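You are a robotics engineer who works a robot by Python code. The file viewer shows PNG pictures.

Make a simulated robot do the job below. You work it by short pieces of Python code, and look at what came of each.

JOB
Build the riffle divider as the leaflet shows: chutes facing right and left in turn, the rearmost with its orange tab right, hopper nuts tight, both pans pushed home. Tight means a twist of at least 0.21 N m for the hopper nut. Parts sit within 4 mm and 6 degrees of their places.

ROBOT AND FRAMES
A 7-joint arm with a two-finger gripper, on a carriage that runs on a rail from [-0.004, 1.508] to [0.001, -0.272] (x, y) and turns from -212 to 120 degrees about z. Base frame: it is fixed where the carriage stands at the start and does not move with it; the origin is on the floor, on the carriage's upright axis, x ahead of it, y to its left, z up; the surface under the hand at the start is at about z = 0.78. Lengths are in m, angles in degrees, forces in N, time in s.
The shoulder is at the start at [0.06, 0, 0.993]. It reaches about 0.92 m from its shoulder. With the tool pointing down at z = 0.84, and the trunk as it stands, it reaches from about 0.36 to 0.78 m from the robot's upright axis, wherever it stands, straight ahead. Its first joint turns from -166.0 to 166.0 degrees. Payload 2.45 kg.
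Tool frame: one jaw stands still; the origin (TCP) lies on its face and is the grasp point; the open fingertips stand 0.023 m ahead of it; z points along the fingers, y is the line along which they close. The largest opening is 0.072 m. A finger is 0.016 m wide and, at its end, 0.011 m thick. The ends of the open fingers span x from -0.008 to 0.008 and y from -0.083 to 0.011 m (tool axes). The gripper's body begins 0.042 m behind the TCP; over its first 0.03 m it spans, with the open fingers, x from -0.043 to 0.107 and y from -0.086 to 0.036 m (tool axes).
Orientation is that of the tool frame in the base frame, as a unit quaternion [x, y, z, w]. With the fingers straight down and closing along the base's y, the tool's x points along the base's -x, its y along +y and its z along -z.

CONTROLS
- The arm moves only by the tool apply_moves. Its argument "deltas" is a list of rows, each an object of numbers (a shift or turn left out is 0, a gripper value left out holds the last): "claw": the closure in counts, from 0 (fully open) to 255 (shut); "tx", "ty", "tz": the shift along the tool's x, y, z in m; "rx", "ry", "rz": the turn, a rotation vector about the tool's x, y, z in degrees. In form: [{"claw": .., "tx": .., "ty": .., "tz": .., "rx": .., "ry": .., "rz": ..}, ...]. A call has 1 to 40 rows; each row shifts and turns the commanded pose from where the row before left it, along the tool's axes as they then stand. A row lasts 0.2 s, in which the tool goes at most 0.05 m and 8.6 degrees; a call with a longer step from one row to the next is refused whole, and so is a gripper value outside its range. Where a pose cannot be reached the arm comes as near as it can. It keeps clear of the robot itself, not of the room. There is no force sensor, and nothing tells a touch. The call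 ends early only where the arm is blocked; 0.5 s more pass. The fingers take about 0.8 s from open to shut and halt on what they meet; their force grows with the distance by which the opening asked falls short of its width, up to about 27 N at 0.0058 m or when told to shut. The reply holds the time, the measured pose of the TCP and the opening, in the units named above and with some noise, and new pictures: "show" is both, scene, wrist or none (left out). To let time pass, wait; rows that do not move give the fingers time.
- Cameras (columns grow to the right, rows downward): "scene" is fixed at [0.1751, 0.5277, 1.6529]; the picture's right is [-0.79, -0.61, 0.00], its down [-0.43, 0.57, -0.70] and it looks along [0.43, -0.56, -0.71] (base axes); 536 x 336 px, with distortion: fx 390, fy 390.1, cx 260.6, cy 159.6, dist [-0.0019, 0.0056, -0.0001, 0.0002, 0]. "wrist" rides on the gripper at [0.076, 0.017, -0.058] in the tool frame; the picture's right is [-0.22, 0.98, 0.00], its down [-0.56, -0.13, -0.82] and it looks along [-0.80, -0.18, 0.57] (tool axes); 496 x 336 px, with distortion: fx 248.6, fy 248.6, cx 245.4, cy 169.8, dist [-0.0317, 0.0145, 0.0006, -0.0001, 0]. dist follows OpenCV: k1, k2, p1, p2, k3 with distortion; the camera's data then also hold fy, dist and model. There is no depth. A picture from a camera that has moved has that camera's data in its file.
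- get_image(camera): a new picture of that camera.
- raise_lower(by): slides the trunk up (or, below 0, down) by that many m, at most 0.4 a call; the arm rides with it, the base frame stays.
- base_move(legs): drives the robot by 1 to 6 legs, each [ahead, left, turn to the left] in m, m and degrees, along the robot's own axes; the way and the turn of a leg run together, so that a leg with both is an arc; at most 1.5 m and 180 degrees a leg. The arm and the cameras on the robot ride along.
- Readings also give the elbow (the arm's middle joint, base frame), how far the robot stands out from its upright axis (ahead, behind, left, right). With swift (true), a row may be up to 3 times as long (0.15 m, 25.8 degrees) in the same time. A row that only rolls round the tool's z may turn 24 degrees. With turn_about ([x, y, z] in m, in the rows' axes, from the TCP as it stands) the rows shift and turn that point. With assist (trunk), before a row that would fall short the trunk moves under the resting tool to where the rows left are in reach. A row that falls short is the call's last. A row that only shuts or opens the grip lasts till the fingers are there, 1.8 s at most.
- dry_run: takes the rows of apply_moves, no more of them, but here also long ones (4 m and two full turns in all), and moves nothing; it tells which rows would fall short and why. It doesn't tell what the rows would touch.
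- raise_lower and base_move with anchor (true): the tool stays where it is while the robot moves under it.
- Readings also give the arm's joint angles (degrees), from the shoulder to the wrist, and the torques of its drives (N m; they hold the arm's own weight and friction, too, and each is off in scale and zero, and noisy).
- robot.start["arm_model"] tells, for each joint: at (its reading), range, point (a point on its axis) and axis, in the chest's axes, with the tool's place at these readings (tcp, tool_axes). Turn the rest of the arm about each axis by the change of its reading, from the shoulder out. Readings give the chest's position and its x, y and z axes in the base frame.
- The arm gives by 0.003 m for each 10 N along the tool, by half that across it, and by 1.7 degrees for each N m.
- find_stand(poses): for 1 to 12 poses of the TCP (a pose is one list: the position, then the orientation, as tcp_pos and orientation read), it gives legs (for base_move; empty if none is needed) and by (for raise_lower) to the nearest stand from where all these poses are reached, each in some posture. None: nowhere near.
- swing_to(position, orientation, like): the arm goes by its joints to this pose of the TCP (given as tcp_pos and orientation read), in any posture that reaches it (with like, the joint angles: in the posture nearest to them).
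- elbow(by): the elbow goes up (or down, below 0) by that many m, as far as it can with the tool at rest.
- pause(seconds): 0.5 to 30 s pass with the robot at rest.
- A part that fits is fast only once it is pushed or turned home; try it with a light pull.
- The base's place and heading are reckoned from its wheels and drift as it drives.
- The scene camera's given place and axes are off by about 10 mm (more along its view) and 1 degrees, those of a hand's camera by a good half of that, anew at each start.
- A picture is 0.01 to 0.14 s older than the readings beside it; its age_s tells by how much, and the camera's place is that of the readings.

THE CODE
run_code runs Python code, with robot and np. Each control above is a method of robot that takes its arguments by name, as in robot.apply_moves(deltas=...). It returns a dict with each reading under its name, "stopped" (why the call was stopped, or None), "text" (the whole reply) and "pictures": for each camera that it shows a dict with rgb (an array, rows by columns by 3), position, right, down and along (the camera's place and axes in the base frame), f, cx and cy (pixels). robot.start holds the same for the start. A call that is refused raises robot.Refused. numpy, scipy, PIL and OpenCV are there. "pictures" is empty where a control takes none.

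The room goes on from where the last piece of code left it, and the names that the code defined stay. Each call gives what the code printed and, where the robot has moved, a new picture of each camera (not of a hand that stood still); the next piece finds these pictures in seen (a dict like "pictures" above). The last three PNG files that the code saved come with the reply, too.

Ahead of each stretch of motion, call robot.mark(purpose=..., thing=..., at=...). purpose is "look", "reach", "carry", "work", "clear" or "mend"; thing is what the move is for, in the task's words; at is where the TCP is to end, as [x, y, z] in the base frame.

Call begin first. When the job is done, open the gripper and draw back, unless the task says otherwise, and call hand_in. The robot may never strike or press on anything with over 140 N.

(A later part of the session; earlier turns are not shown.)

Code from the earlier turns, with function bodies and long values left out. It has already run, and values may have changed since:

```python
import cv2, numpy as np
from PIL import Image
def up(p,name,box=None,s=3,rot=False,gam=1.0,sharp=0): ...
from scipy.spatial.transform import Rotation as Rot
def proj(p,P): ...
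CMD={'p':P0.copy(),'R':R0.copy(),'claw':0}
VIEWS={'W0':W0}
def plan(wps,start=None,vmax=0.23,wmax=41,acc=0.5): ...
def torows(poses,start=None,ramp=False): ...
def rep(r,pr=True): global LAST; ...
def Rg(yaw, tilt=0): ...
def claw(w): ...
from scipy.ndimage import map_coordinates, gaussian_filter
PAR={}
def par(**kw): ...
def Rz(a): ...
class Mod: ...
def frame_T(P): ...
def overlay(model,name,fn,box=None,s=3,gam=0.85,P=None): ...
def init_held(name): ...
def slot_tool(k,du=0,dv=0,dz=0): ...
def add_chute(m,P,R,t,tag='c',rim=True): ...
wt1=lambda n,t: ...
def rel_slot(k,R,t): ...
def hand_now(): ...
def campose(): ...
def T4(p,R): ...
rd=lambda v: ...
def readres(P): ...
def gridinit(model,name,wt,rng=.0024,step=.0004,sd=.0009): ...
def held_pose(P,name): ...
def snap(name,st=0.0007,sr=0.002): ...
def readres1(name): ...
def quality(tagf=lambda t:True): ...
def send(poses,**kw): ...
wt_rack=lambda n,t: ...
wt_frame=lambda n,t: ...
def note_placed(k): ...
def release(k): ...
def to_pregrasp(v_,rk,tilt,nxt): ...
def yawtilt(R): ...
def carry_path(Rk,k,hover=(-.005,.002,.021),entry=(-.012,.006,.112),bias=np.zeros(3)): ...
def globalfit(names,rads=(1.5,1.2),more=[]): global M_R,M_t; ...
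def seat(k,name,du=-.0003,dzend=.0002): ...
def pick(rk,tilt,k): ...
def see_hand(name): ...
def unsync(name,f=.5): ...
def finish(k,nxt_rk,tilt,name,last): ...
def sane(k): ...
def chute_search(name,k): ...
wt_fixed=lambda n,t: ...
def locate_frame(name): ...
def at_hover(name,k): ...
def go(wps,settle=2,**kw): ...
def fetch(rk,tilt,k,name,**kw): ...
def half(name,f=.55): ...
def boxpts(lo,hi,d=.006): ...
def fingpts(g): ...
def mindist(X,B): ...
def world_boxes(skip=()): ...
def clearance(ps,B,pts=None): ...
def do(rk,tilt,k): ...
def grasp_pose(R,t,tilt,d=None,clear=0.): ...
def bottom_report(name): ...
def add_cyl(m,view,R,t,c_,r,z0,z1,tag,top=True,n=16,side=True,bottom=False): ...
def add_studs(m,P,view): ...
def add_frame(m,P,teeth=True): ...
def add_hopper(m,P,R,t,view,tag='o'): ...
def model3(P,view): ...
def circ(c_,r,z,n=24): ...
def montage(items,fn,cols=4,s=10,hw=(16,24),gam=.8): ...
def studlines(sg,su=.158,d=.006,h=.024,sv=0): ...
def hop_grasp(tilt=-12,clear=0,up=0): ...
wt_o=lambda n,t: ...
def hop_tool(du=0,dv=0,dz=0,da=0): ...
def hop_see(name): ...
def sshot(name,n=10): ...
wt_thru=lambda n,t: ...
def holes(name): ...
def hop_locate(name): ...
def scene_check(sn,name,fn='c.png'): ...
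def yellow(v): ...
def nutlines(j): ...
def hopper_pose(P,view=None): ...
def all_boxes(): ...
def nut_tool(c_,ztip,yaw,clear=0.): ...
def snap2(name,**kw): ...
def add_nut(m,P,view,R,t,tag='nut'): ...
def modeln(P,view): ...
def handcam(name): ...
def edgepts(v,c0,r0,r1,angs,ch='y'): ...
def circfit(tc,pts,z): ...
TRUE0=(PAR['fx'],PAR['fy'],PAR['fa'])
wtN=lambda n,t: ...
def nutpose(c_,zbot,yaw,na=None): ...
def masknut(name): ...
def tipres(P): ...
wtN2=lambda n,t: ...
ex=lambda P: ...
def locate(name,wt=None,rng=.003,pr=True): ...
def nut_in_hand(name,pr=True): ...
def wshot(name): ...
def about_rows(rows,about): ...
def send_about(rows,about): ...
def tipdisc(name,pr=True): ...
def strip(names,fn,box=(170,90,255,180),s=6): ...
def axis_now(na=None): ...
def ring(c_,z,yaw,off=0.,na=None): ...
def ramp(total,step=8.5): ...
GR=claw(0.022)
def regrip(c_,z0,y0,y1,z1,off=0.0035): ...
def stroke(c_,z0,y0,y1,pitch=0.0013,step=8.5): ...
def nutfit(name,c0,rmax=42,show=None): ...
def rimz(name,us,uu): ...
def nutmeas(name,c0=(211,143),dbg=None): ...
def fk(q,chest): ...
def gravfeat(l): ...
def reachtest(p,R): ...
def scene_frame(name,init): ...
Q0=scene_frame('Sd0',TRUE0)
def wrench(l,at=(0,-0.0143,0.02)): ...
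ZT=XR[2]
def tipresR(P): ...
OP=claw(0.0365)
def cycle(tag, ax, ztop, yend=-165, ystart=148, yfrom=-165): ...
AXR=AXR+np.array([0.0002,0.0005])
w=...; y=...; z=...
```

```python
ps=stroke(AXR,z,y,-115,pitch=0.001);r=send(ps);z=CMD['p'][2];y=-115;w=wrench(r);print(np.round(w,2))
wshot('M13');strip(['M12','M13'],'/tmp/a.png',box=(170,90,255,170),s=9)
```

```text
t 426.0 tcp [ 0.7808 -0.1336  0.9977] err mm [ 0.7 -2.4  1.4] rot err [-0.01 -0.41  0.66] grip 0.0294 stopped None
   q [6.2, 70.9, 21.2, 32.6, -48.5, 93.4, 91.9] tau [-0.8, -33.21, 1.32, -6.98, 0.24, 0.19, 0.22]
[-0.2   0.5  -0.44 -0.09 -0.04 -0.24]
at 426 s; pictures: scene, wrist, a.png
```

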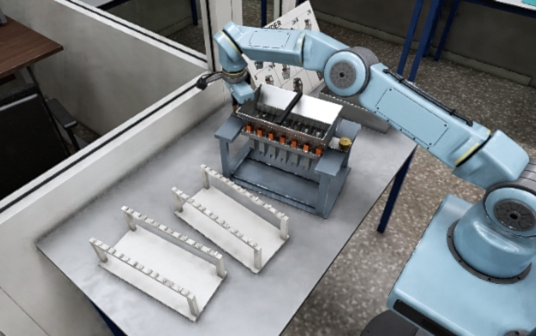

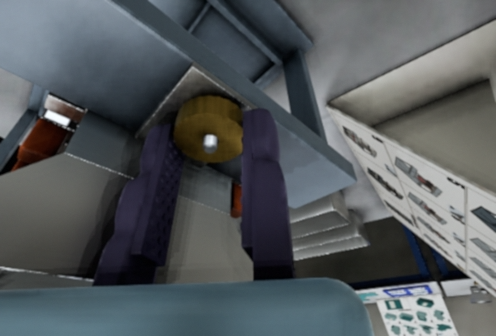

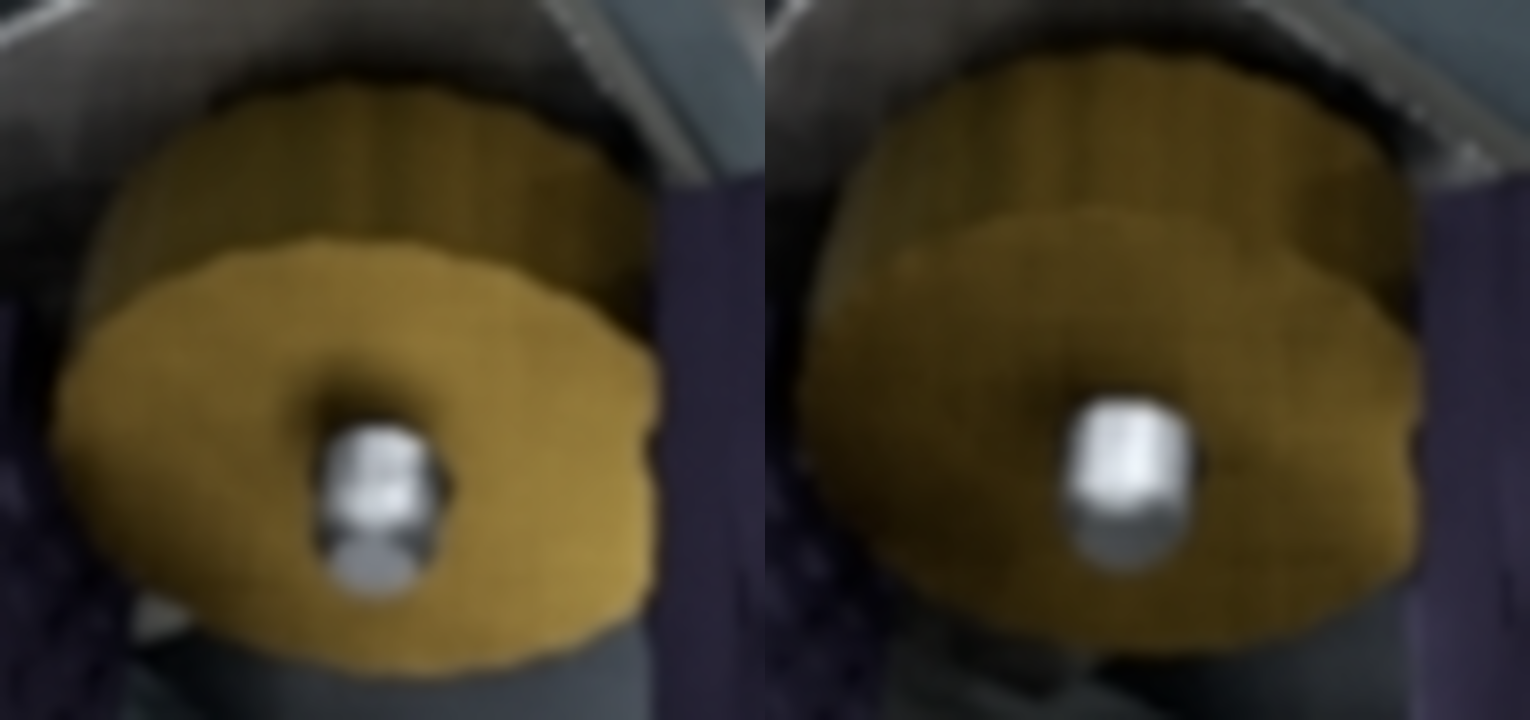

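```python
def lean_pose(ax,z,yaw,dx,dy):
    q,R=ring(ax,z,yaw);return (q+R@np.array([dx,dy,0]),R,255)
ps=[lean_pose(AXR,z,-115,-0.0005,-0.003),lean_pose(AXR,z,-116,-0.001,-0.0065)]+[lean_pose(AXR,z,a,-0.0015,-0.0065) for a in(-120,-125,-130,-133)]
r=send(ps);y=-133;w=wrench(r);print(np.round(w,2),'in tool',np.round(CMD['R'].T@w[:3],1))
wshot('M14');strip(['M13','M14'],'/tmp/a.png',box=(170,90,255,170),s=9)
```

```text
t 427.5 tcp [ 0.7771 -0.1367  0.9986] err mm [ 5.2 -5.   2.3] rot err [-0.36 -0.9   0.28] grip 0.0283 stopped None
   q [6.5, 68.6, 18.9, 37.4, -44.9, 89.2, 111.7] tau [-4.19, -29.47, 3.35, -3.03, 1.64, 2.64, 0.18]
[-13.15   5.72  -2.25   0.08  -0.03  -0.27] in tool [ -4.8 -13.5   2.3]
at 427 s; pictures: scene, wrist, a.png
```

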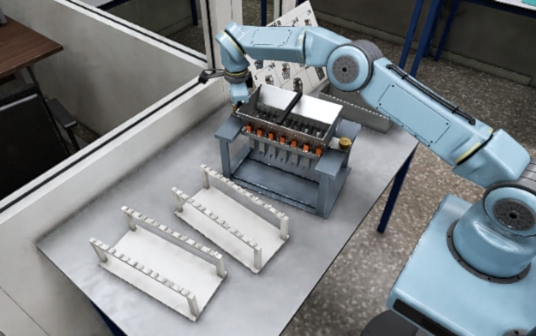

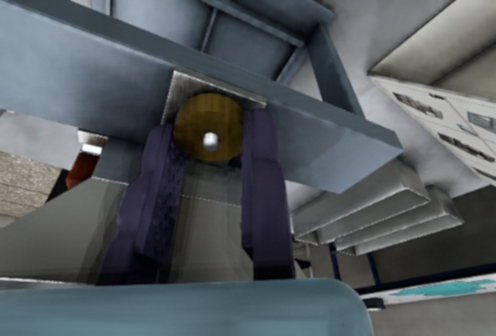

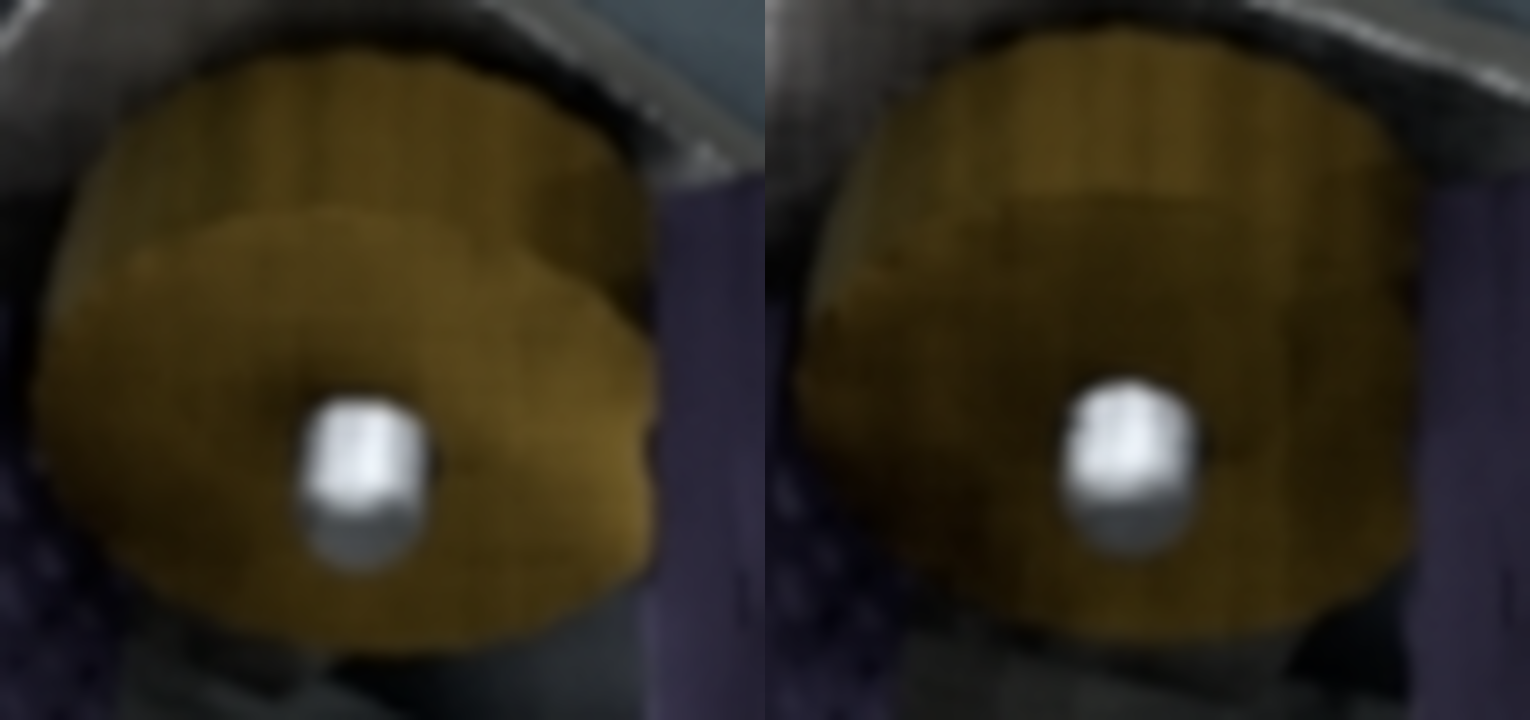

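```python
WS=[]
for i in range(4):
    r=robot.pause(seconds=0.5);rep(r,pr=False);w=wrench(r,at=(0.0025,-0.0143,0.021));WS.append(w)
    print(r['time'],r['joint torques'],r['grip_width'],np.round(w,2),np.round(Rot.from_matrix(Rot.from_quat(r['orientation']).as_matrix()@CMD['R'].T).as_rotvec(degrees=True),2))
print(np.mean(WS,0))
```

```text
428.0 [-4.58, -29.23, 3.38, -3.47, 1.65, 2.49, 0.15] 0.0283 [-11.9    6.09  -2.36   0.05   0.01  -0.26] [-0.3  -0.75  0.13]
428.5 [-4.54, -29.32, 3.45, -3.57, 1.59, 2.44, 0.03] 0.0283 [-11.96   5.91  -2.05   0.05   0.01  -0.15] [-0.3  -0.75  0.03]
429.0 [-4.51, -29.56, 3.33, -3.6, 1.55, 2.41, 0.03] 0.0283 [-11.89   5.82  -1.89   0.02   0.01  -0.15] [-0.3  -0.75  0.03]
429.5 [-4.54, -29.33, 3.14, -3.53, 1.56, 2.4, -0.04] 0.0283 [-11.99   5.66  -2.26   0.07   0.02  -0.08] [-0.3  -0.75  0.03]
[-11.9354   5.8701  -2.1407   0.0468   0.01    -0.1591]
at 430 s; pictures: scene, wrist
```

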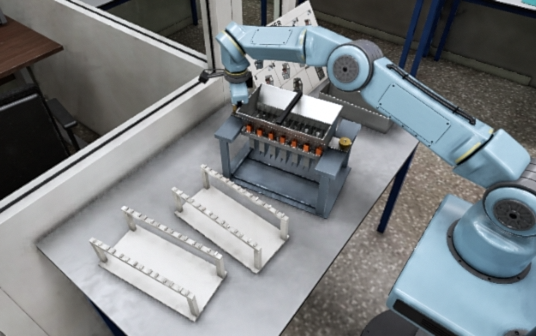

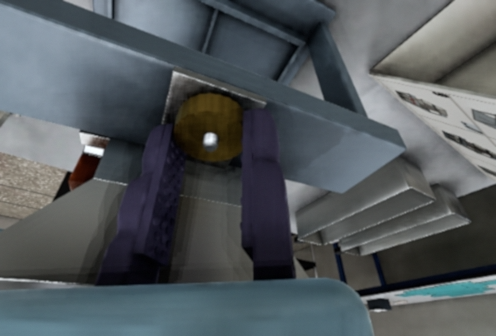

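```python
Rf,tf=frame_T(PAR);XF=Rf@np.array([-PAR['su'],PAR['sv'],PAR['zb']+PAR['sh']])+tf;print(XF);B=all_boxes()
NA=np.array([-0.0005,-0.0143,0.017])
q0,Rq=ring(AXR,z+0.0008,-133);q0=q0+Rq@np.array([-0.0015,0,0])
pre=[(CMD['p']+(q0-CMD['p'])*f,Rq,255) for f in(.5,1)]+[(q0,Rq,OP)]
st=dict(p=q0,R=Rq,claw=OP)
ph,Rh=ring(XF[:2],ZT+0.023+0.006,112,0.004)
wps=[dict(p=q0+Rq@[0,0.003,0]+[0,0,0.005],v=0.05,blend=0.003),dict(p=q0+Rq@[0,0.003,0]+[-0.002,0,0.022],v=0.1,blend=0.008),dict(p=q0+[-0.008,0,0.072],R=Rg(-120),blend=0.012),dict(p=[0.70,-0.14,1.10],R=Rg(-75),blend=0.04),dict(p=ph+[0.03,0,0.085],R=Rg(95),blend=0.03),dict(p=ph+[-0.002,0,0.05],R=Rh,blend=0.02,claw=claw(.039)),dict(p=ph,R=Rh,v=0.08)]
ps=pre+plan(wps,start=st);cl=clearance([(a,b_,max(c_,claw(.039)) if c_<200 else claw(.029)) for a,b_,c_ in ps],B);print(len(ps),cl)
d=robot.dry_run(deltas=torows(ps[:40]))['text'];print(d)
```

```text
[ 0.4538 -0.1855  0.9849]
38 [(7, 7), (8, 9), (8, 9), (16, 12), (39, 8), (68, 3), (83, 18), (88, 26), (89, 30), (92, 35), (95, 39), (98, 45), (100, 42), (101, 38), (102, 37), (102, 37), (102, 37), (101, 36), (101, 36), (101, 36), (101, 36), (101, 37), (101, 40), (101, 43), (101, 46), (101, 49), (101, 51), (101, 47), (101, 45), (102, 45), (103, 44), (106, 45), (102, 37), (90, 25), (69, 7), (50, 7), (34, 6), (25, 6)]
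every row is in reach
at 430 s; pictures: scene, wrist
```

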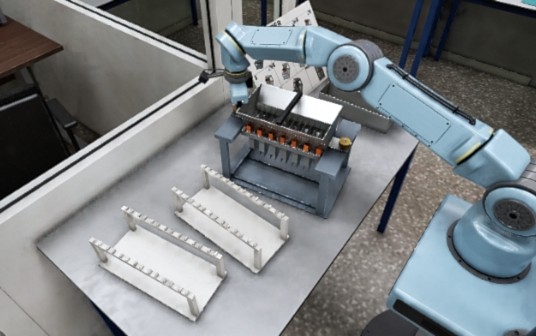

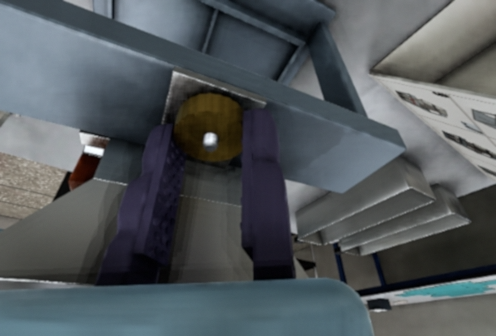

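```python
wps=[dict(p=q0+Rq@[0,0.003,0]+[0,0,0.005],v=0.05,blend=0.003),dict(p=q0+Rq@[0,0.003,0]+[-0.001,0,0.022],v=0.1,blend=0.008),dict(p=q0+[-0.003,-0.002,0.072],R=Rg(-130),blend=0.008,claw=claw(.026),v=0.12),dict(p=[0.70,-0.14,1.10],R=Rg(-75),blend=0.04),dict(p=ph+[0.015,0,0.085],R=Rg(97),blend=0.03),dict(p=ph+[-0.008,0,0.045],R=Rh,blend=0.02,claw=claw(.038)),dict(p=ph,R=Rh,v=0.08)]
ps=pre+plan(wps,start=st);cl=clearance([(a,b_,c_ if c_<200 else claw(.029)) for a,b_,c_ in ps],B);print(len(ps),cl)
d=robot.dry_run(deltas=torows(ps[:40]))['text'];print(d)
assert 'every row' in d and min(c[1] for c in cl)>=6
robot.mark(purpose='clear',thing='rear hopper nut',at=[float(x) for x in q0])
send(ps[:3]);wshot('M15')
robot.mark(purpose='reach',thing='front hopper nut',at=[float(x) for x in ph])
send(ps[3:]+[ps[-1]]*2)
wshot('F1');p,R=locate('F1');print('tip in tool',R.T@(XF-p),'seen-cmd',p-CMD['p'],p)
overlay(model3,'F1','/tmp/a.png',box=(60,0,360,220),s=4)
up(VIEWS['M15'],'/tmp/b.png',box=(130,40,310,200),s=5,gam=.7)
```

```text
40 [(7, 7), (8, 9), (8, 9), (16, 13), (37, 12), (60, 12), (80, 17), (85, 20), (89, 24), (89, 29), (91, 33), (94, 37), (96, 42), (98, 48), (100, 47), (101, 41), (102, 38), (102, 37), (102, 37), (101, 36), (101, 36), (101, 36), (101, 36), (101, 39), (101, 44), (101, 48), (101, 53), (101, 54), (101, 48), (101, 45), (102, 45), (103, 45), (106, 45), (108, 43), (104, 39), (93, 29), (71, 14), (49, 11), (34, 8), (25, 7)]
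every row is in reach
t 430.4 tcp [ 0.7763 -0.138   0.9973] err mm [-0.4 -1.9  0.2] rot err [-0.11 -0.05  0.29] grip 0.0363 stopped None
   q [6.1, 70.0, 18.3, 33.9, -45.3, 92.6, 109.5] tau [-0.79, -31.8, 1.6, -7.54, 0.18, 0.2, -0.15]
t 438.3 tcp [ 0.4383 -0.1947  1.0133] err mm [ 1.3 -1.8 -0.6] rot err [ 0.09 -0.06  0.33] grip 0.0375 stopped None
   q [60.9, 44.0, 68.4, 128.3, -73.5, 57.9, -81.4] tau [-0.59, -17.01, 5.64, -3.68, 0.01, -0.12, 0.05]
[('F1', 110, 0.23)]
tip in tool [-0.0013 -0.0166  0.0289] seen-cmd [ 0.0018 -0.0003 -0.0001] [ 0.4388 -0.1931  1.0138]
at 438 s; pictures: scene, wrist, a.png, b.png
```

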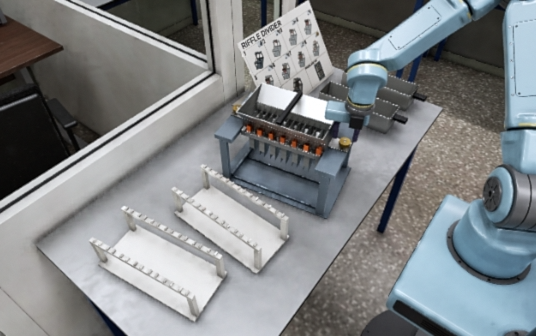

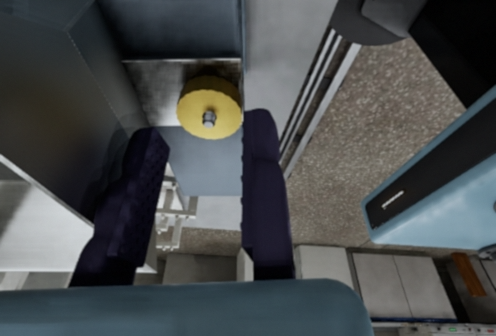

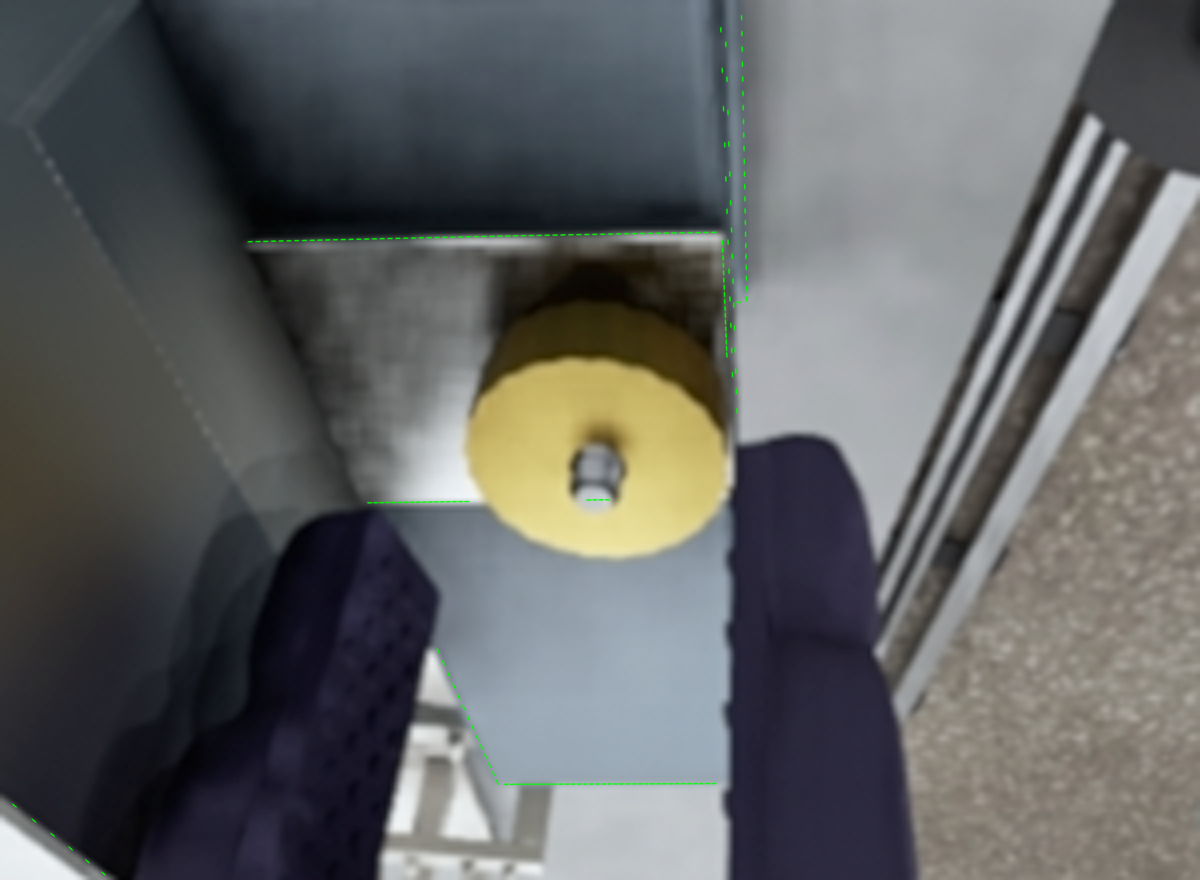

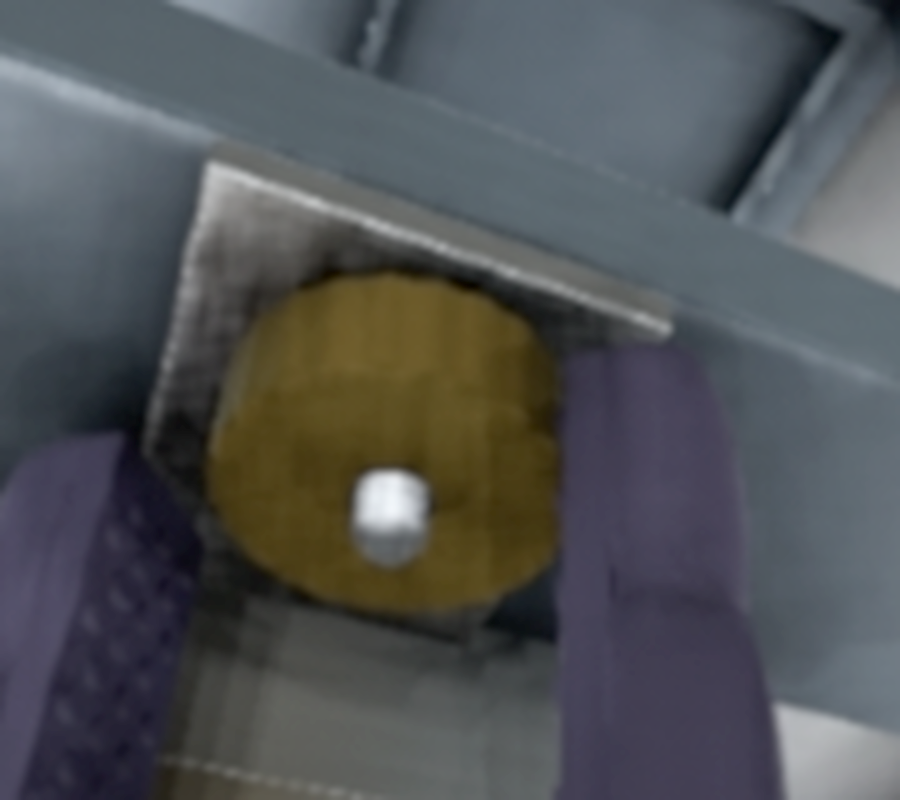

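```python
half('F1',0.8)
AXF=XF[:2]+np.array([-0.0002,0.0006]);zg=0.9966
pa,Ra=ring(AXF,zg,108,0.0025);pb,_=ring(AXF,zg,108,0.0006)
robot.mark(purpose='reach',thing='front hopper nut',at=[float(x) for x in pb])
ps=plan([dict(p=pa+[0,0,0.004],R=Ra,v=0.05,blend=0.003,claw=OP),dict(p=pb,R=Ra,v=0.03)])+[(pb,Ra,255)]
send(ps);wshot('F2');print(nutmeas('F2'))
dirp=np.array([0.5078,-0.1772,0])-np.r_[XF[:2],0];Lp=np.linalg.norm(dirp);dirp/=Lp
pg,_=ring(AXF,zg,108)
robot.mark(purpose='work',thing='riffle divider frame, back to its place',at=[float(x) for x in pg+dirp*Lp])
ds=np.cumsum([.002]+[.004]*16+[.003,.0015]);print(Lp,ds[-1])
r=send([(pg+dirp*d,Ra,255) for d in ds]);print(np.round(wrench(r),2),(np.array(r['tcp_pos'])-pg)@dirp)
sshot('Sd6');VIEWS['Sd6']['onframe']=True;wshot('F3')
Q6=scene_frame('Sd6',TRUE0);print([round(Q6[k]-Q0[k],4) for k in('fx','fy','fa')])
overlay(model3,'Sd6','/tmp/a.png',box=(190,55,370,225),s=6,P=Q6)
```

```text
t 439.8 tcp [ 0.4396 -0.1918  0.9961] err mm [ 0.  -1.8 -0.5] rot err [ 0.12 -0.23 -0.34] grip 0.0283 stopped None
   q [58.5, 45.1, 65.4, 128.8, -75.3, 55.6, -73.9] tau [-0.29, -17.3, 4.65, -3.06, 0.07, 0.25, 0.0]
(array([209.15, 150.35]), array([210.9376, 140.4594]))
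0.054645000908517226 0.07050000000000003
t 444.0 tcp [ 0.4954 -0.1844  0.9951] err mm [-14.4  -5.3  -1.5] rot err [-0.28  1.76 -0.59] grip 0.0281 stopped None
   q [50.9, 49.4, 62.0, 117.0, -73.7, 62.9, -80.6] tau [-7.18, -23.5, 14.27, -17.08, -3.14, -6.35, -0.05]
[36.35  9.47  1.62 -0.32 -0.01  0.06] 0.05543305085664376
[('Sd6', 324, 0.29)]
[np.float64(-0.0023), np.float64(-0.004), np.float64(-0.0032)]
at 444 s; pictures: scene, wrist, a.png
```

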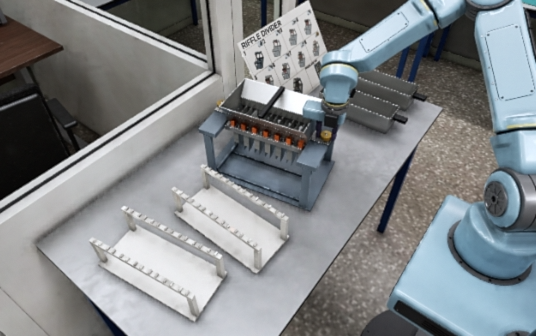

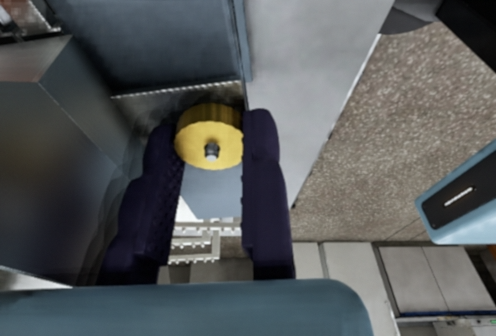

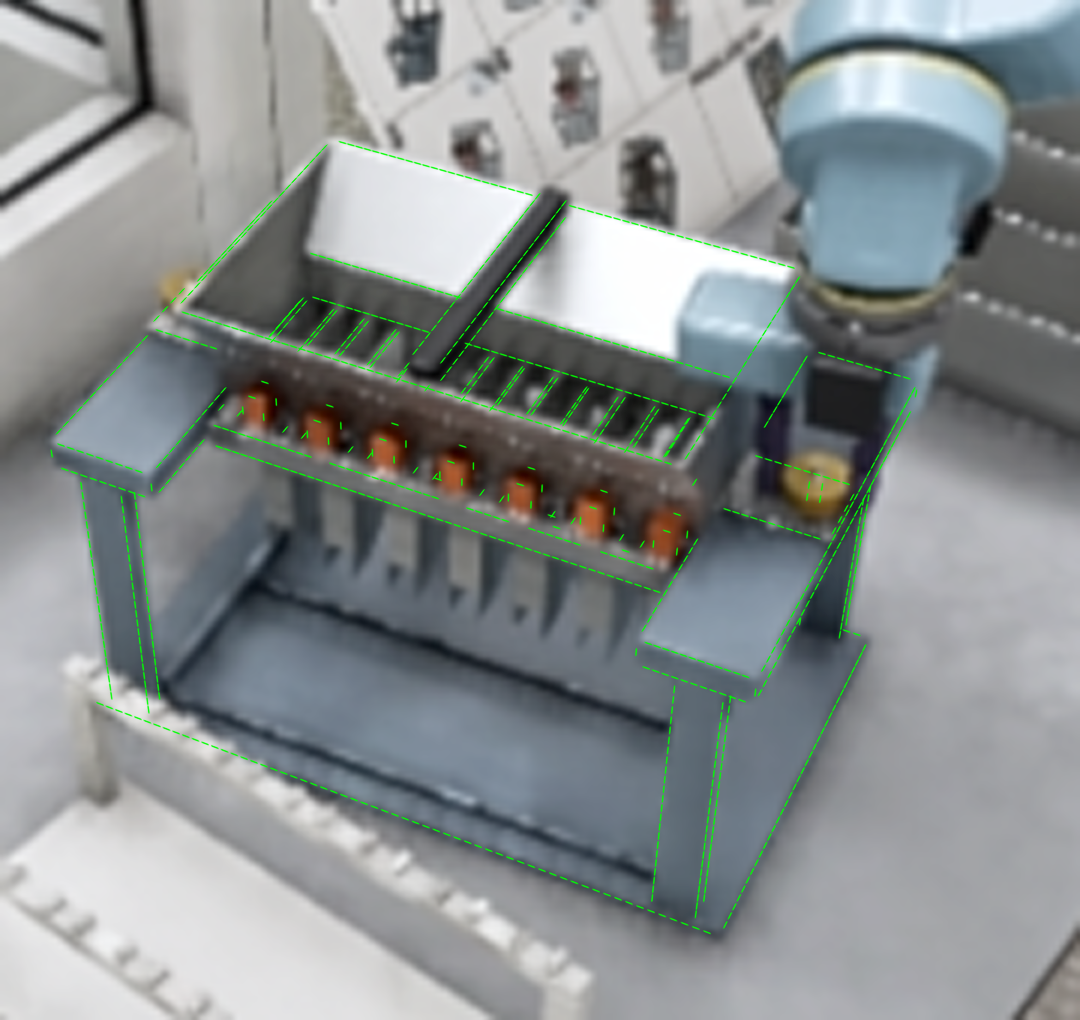

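```python
AX2=AXF+dirp[:2]*0.0540+np.array([0,-0.0008])
robot.mark(purpose='work',thing='front hopper nut',at=[float(x) for x in ring(AX2,zg,82)[0]])
pe=lean_pose(AX2,zg,108,-0.0005,-0.004)[0];pc=CMD['p'].copy()
ps=[(pc+(pe-pc)*f,Ra,255) for f in(.3,.75,1)]+[lean_pose(AX2,zg,a,-0.001,-0.004) for a in(105,99,93,87,82)]
r=send(ps);w=wrench(r);print(np.round(w,2),'in tool',np.round(CMD['R'].T@w[:3],1))
wshot('F4');strip(['F2','F3','F4'],'/tmp/a.png')
```

```text
t 446.0 tcp [ 0.4927 -0.1788  0.9931] err mm [-4.1 -3.2 -3.5] rot err [0.02 0.32 0.71] grip 0.0286 stopped None
   q [50.5, 47.7, 61.2, 118.6, -72.7, 59.4, -53.9] tau [-0.66, -22.62, 8.08, -5.9, 0.18, -0.6, 0.4]
[ 2.3   1.4   6.13  0.19 -0.14 -0.45] in tool [-1.7 -2.1 -6.1]
at 446 s; pictures: scene, wrist, a.png
```

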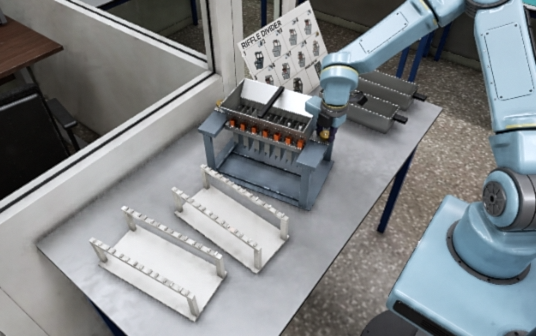

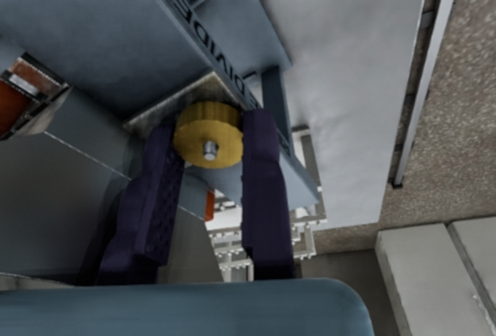

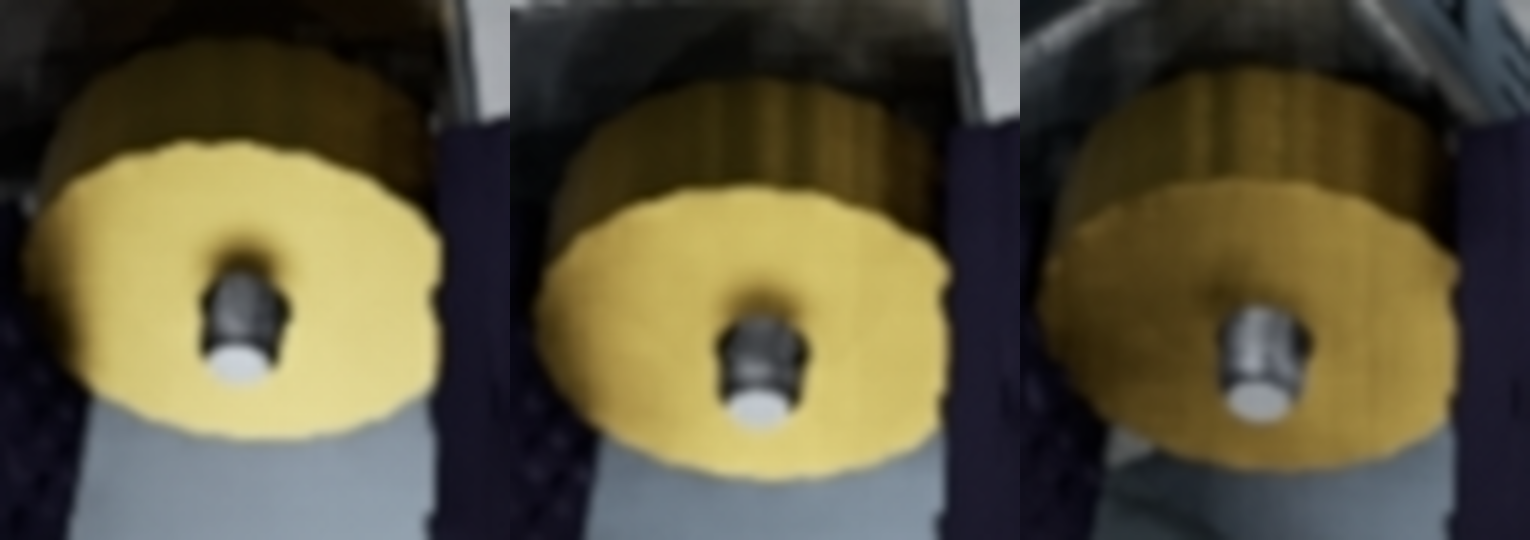

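```python
def fingeredge(name):
    im=VIEWS[name]['rgb'].astype(np.float32);g=gaussian_filter(im,(1.5,.6,0));out=[]
    for yy in range(195,255,6):
        xs=np.arange(160,190,.1);pr=map_coordinates((g[...,0]+g[...,1])/2,[np.full(len(xs),yy),xs],order=1)
        xc=181-(yy-190)*0.235;d=np.gradient(gaussian_filter(pr,4))*np.exp(-((xs-xc)/6)**2);out.append(xs[d.argmax()]-xc)
    return np.round(out,1)
for n in['M6','M8e','M9e','M10','M12','M13','M14','F2','F3','F4']:print(n,VIEWS[n]['grip'],fingeredge(n),np.median(fingeredge(n)))
def unwrap(name):
    v=VIEWS[name];tc=handcam(name);im=v['rgb'].astype(np.float32);g=gaussian_filter(np.log(im+8),(.6,.6,0));gy,gx=np.gradient(g,axis=(0,1));G=np.sqrt((gy**2+gx**2).sum(2))
    a=np.radians(np.arange(-55,56,3));a2=np.radians(np.arange(130,231,5));best=None
    for z_ in np.arange(.014,.0205,.0005):
        for x_ in np.arange(-.004,.005,.0002):
            for y_ in(-.0149,-.0146,-.0143,-.014):
                P=np.r_[np.c_[x_+.0151*np.cos(a),y_+.0151*np.sin(a),np.full(len(a),z_+.0095)],np.c_[x_+.0151*np.cos(a2),y_+.0151*np.sin(a2),np.full(len(a2),z_)]]
                u=proj(tc,P);sc=np.sqrt(map_coordinates(G,[u[:,1],u[:,0]],order=1)).sum()
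                if best is None or sc>best[0]:best=(sc,x_,y_,z_)
    _,x_,y_,z_=best;A=np.radians(np.arange(-70,70,.125));Z=np.arange(-.002,.0125,.0001)[::-1]
    P=np.stack([x_+.0151*np.cos(A)[None]+0*Z[:,None],y_+.0151*np.sin(A)[None]+0*Z[:,None],z_+Z[:,None]+0*A[None]],-1).reshape(-1,3);u=proj(tc,P)
    I=map_coordinates(np.log(im[...,:2].mean(2)+5),[u[:,1],u[:,0]],order=3).reshape(len(Z),len(A));I=I-gaussian_filter(I,(0,60))
    print(name,np.round(best[1:],4));return np.clip(128+I*600,0,255).astype(np.uint8)
Image.fromarray(np.vstack([np.vstack([unwrap(n),np.zeros((6,1120),np.uint8)]) for n in['M12','M13','M14','M15','F2','F3','F4']])).save('/tmp/a.png')
```

```text
M6 0.0287 [-1.6 -1.2 -1.1 -0.9 -0.4  0.   0.2  0.5  1.1  1.4] -0.2
M8e 0.0282 [-1.  -0.5 -0.4 -0.1  0.3  0.7  1.   1.4  1.9  2.2] 0.5
M9e 0.0289 [-2.2 -2.  -1.6 -1.2 -0.9 -0.7 -0.6 -0.2  0.4  0.5] -0.8
M10 0.0289 [-2.5 -2.2 -1.8 -1.4 -1.1 -1.  -0.7 -0.4  0.2  0.4] -1.05
M12 0.0286 [-1.4 -1.1 -1.2 -0.8 -0.5 -0.1  0.1  0.5  1.1  1.3] -0.3
M13 0.0294 [-2.4 -2.1 -1.9 -1.7 -1.4 -1.2 -0.8 -0.4  0.1  0.3] -1.2999999999999998
M14 0.0283 [ 1.9 -2.8  3.4  3.8  0.1  0.9  1.1  1.5  2.   2.5] 1.7
F2 0.0283 [-1.7 -1.5 -1.3 -0.9 -0.4 -0.2  0.2  0.4  1.1  1.3] -0.30000000000000004
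F3 0.0281 [-1.  -0.5 -0.3  0.   0.4  0.9  1.1  1.5  2.   2.8] 0.65
F4 0.0286 [-1.1 -0.6 -0.3 -0.1  0.3  0.8  1.1  1.4  1.9  2.2] 0.55
M12 [-0.0004 -0.014   0.016 ]
M13 [ 0.0018 -0.014   0.0155]
M14 [ 0.002  -0.014   0.0165]
M15 [ 0.0026 -0.0146  0.015 ]
F2 [ 0.0018 -0.014   0.015 ]
F3 [-0.0006 -0.0143  0.014 ]
F4 [ 0.0004 -0.0143  0.014 ]
at 446 s; pictures: a.png
```

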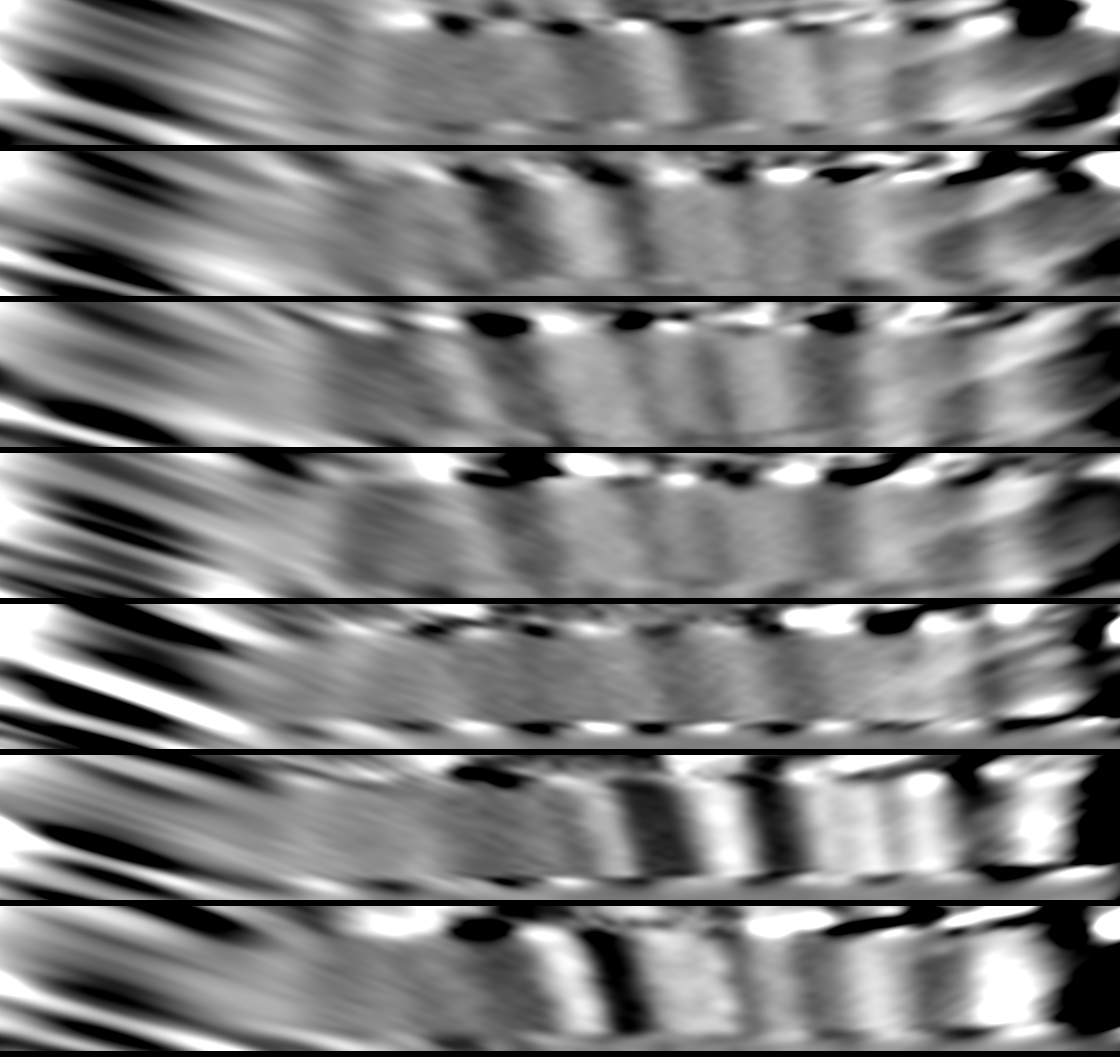

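```python
print([k for k in VIEWS if k[0] in 'SWH'])
up(VIEWS['Sd6'],'/tmp/a.png',box=(320,50,450,150),s=9)
up(VIEWS['W0'],'/tmp/b.png',s=3)
up(VIEWS['M8e'],'/tmp/c.png',box=(60,0,400,110),s=4,gam=.7)
```

```text
['W0', 'W1', 'S0', 'W2', 'W3', 'W4', 'W5', 'W6', 'W7', 'SB', 'Sx', 'H1', 'H2', 'H3', 'SH3', 'H4', 'H5', 'SH5', 'H6', 'SH6', 'Sd0', 'Sd1', 'Sd2', 'Sd3', 'Sd4', 'Sd5', 'Sd6']
at 446 s; pictures: a.png, b.png, c.png
```

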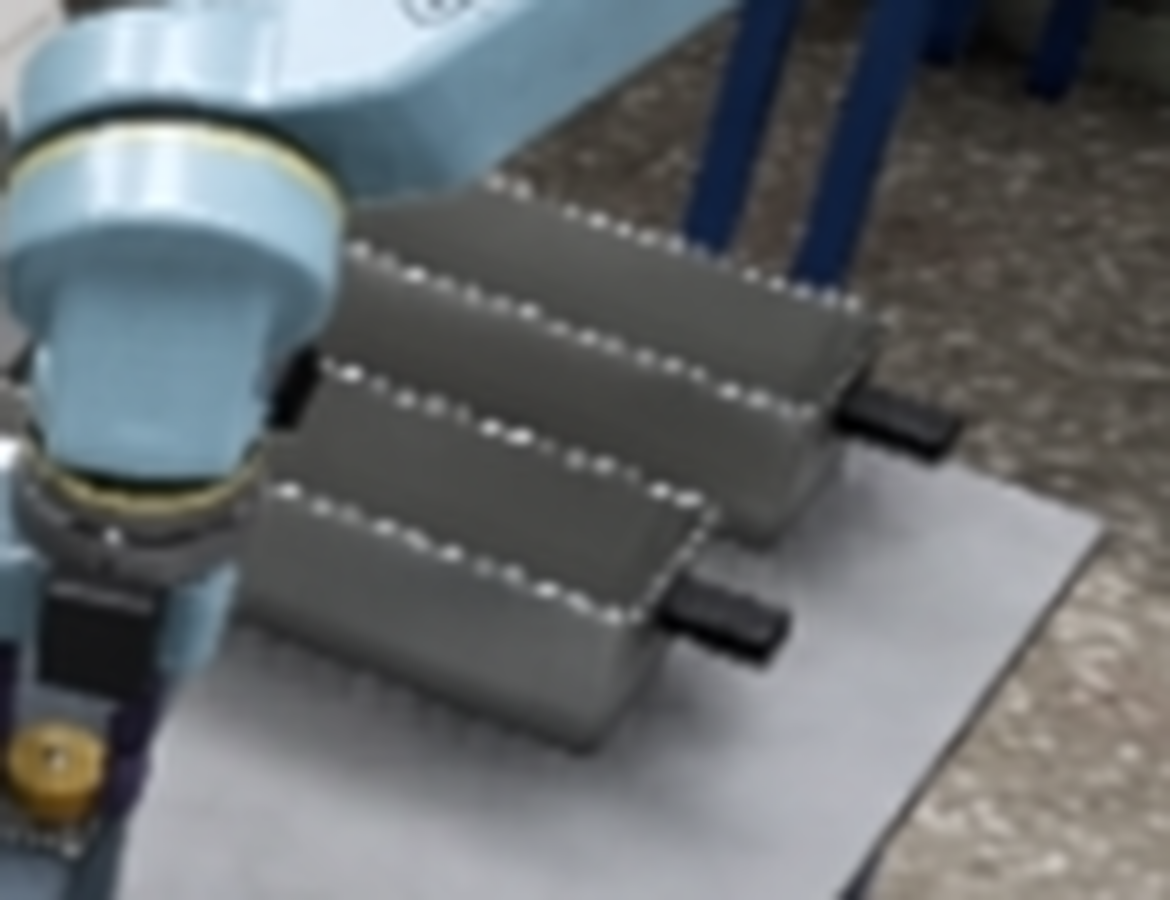

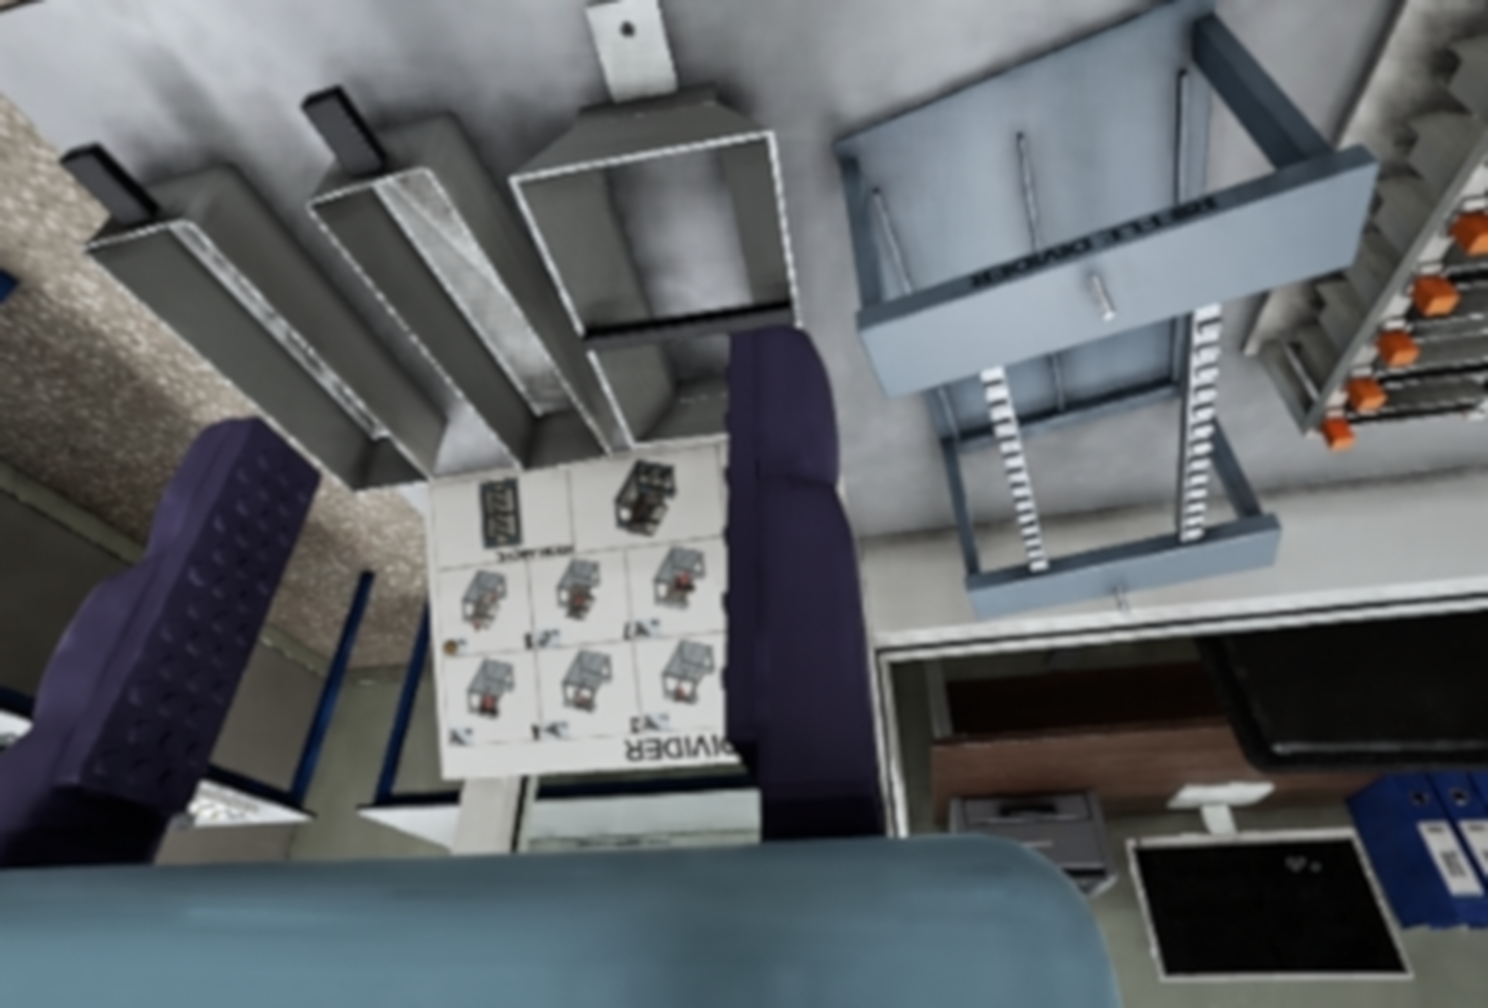

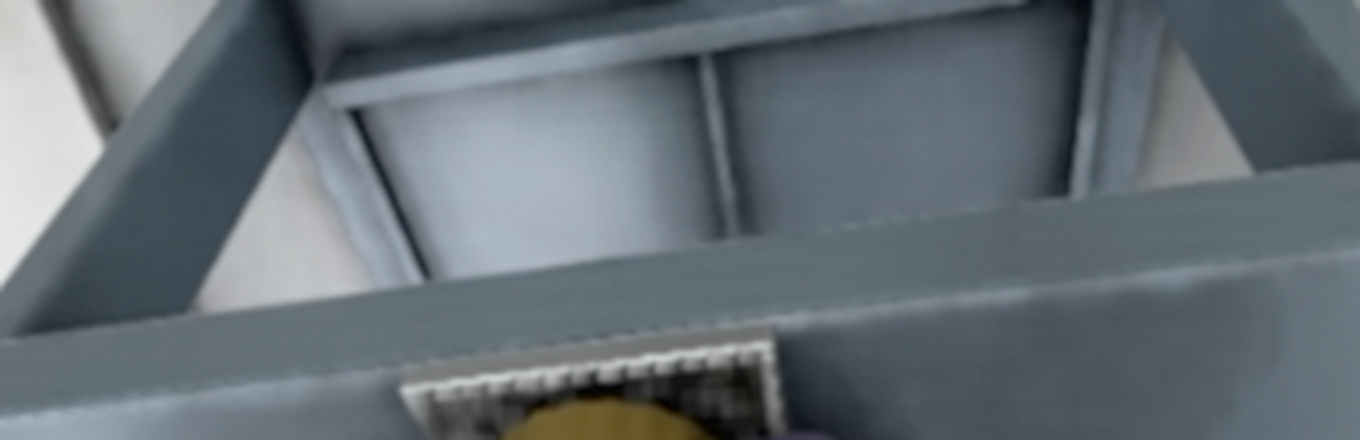

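```python
PARD=dict(PAR)   # frame as it stood while drawn near
def add_pan(m,P,R,t,tag='q'):
    l,w,h=P['ql']/2,P['qw']/2,P['qh'];th=0.001
    m.poly(R,t,[(-l+.0005,-w+.0005,h),(l-.0005,-w+.0005,h),(l-.0005,w-.0005,h),(-l+.0005,w-.0005,h)],[(0,1),(1,2),(2,3),(3,0)],tag=tag+'rim')
    m.poly(R,t,[(-l,-w,0),(l,-w,0),(l,w,0),(-l,w,0)],[(0,1),(1,2),(2,3),(3,0)],tag=tag+'foot')
    m.poly(R,t,[(sx*l,sy*w,zz) for sx in(-1,1) for sy in(-1,1) for zz in(0,h)],[(0,1),(2,3),(4,5),(6,7)],tag=tag+'corner')
    m.poly(R,t,[(-l+.0012,-w+.0012,.0015),(l-.0012,-w+.0012,.0015),(l-.0012,w-.0012,.0015),(-l+.0012,w-.0012,.0015)],[(0,1),(1,2),(2,3),(3,0)],tag=tag+'floor')
    for s_ in(1,-1):
        m.box(R,t,(-l+.0002,l-.0002),sorted((s_*(w-.0009),s_*(w-.0002))),(.0003,h-.0005),edges=[]);m.box(R,t,sorted((s_*(l-.0009),s_*(l-.0002))),(-w+.0002,w-.0002),(.0003,h-.0005),edges=[])
    m.box(R,t,(-l+.0002,l-.0002),(-w+.0002,w-.0002),(.0003,.001),edges=[])
    m.box(R,t,(-l-P['qhl'],-l),(-P['qhw']/2,P['qhw']/2),(P['qz1'],P['qz2']),tag=tag+'handle')
def pan_pose(P,j): return Rz(P['q%da'%j]),np.array([P['q%dx'%j],P['q%dy'%j],P['qzt']])
def modelq(P,view):
    m=Mod()
    for j in VIEWS[view].get('pans',(1,2)): add_pan(m,P,*pan_pose(P,j))
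    return m
par(ql=(.263,.005),qw=(.078,.004),qh=(.070,.004),qhl=(.045,.005),qhw=(.02,.004),qz1=(.055,.005),qz2=(.063,.005),qzt=(.7795,.0005),q1x=(.578,.005),q1y=(-.5455,.005),q1a=(.026,.03),q2x=(.576,.005),q2y=(-.709,.005),q2a=(.029,.03))
for n in('W0','H1','H2'): overlay(modelq,n,'/tmp/%s.png'%n,box=(0,0,260,200),s=4)
```

```text
at 446 s; pictures: W0.png, H1.png, H2.png
```

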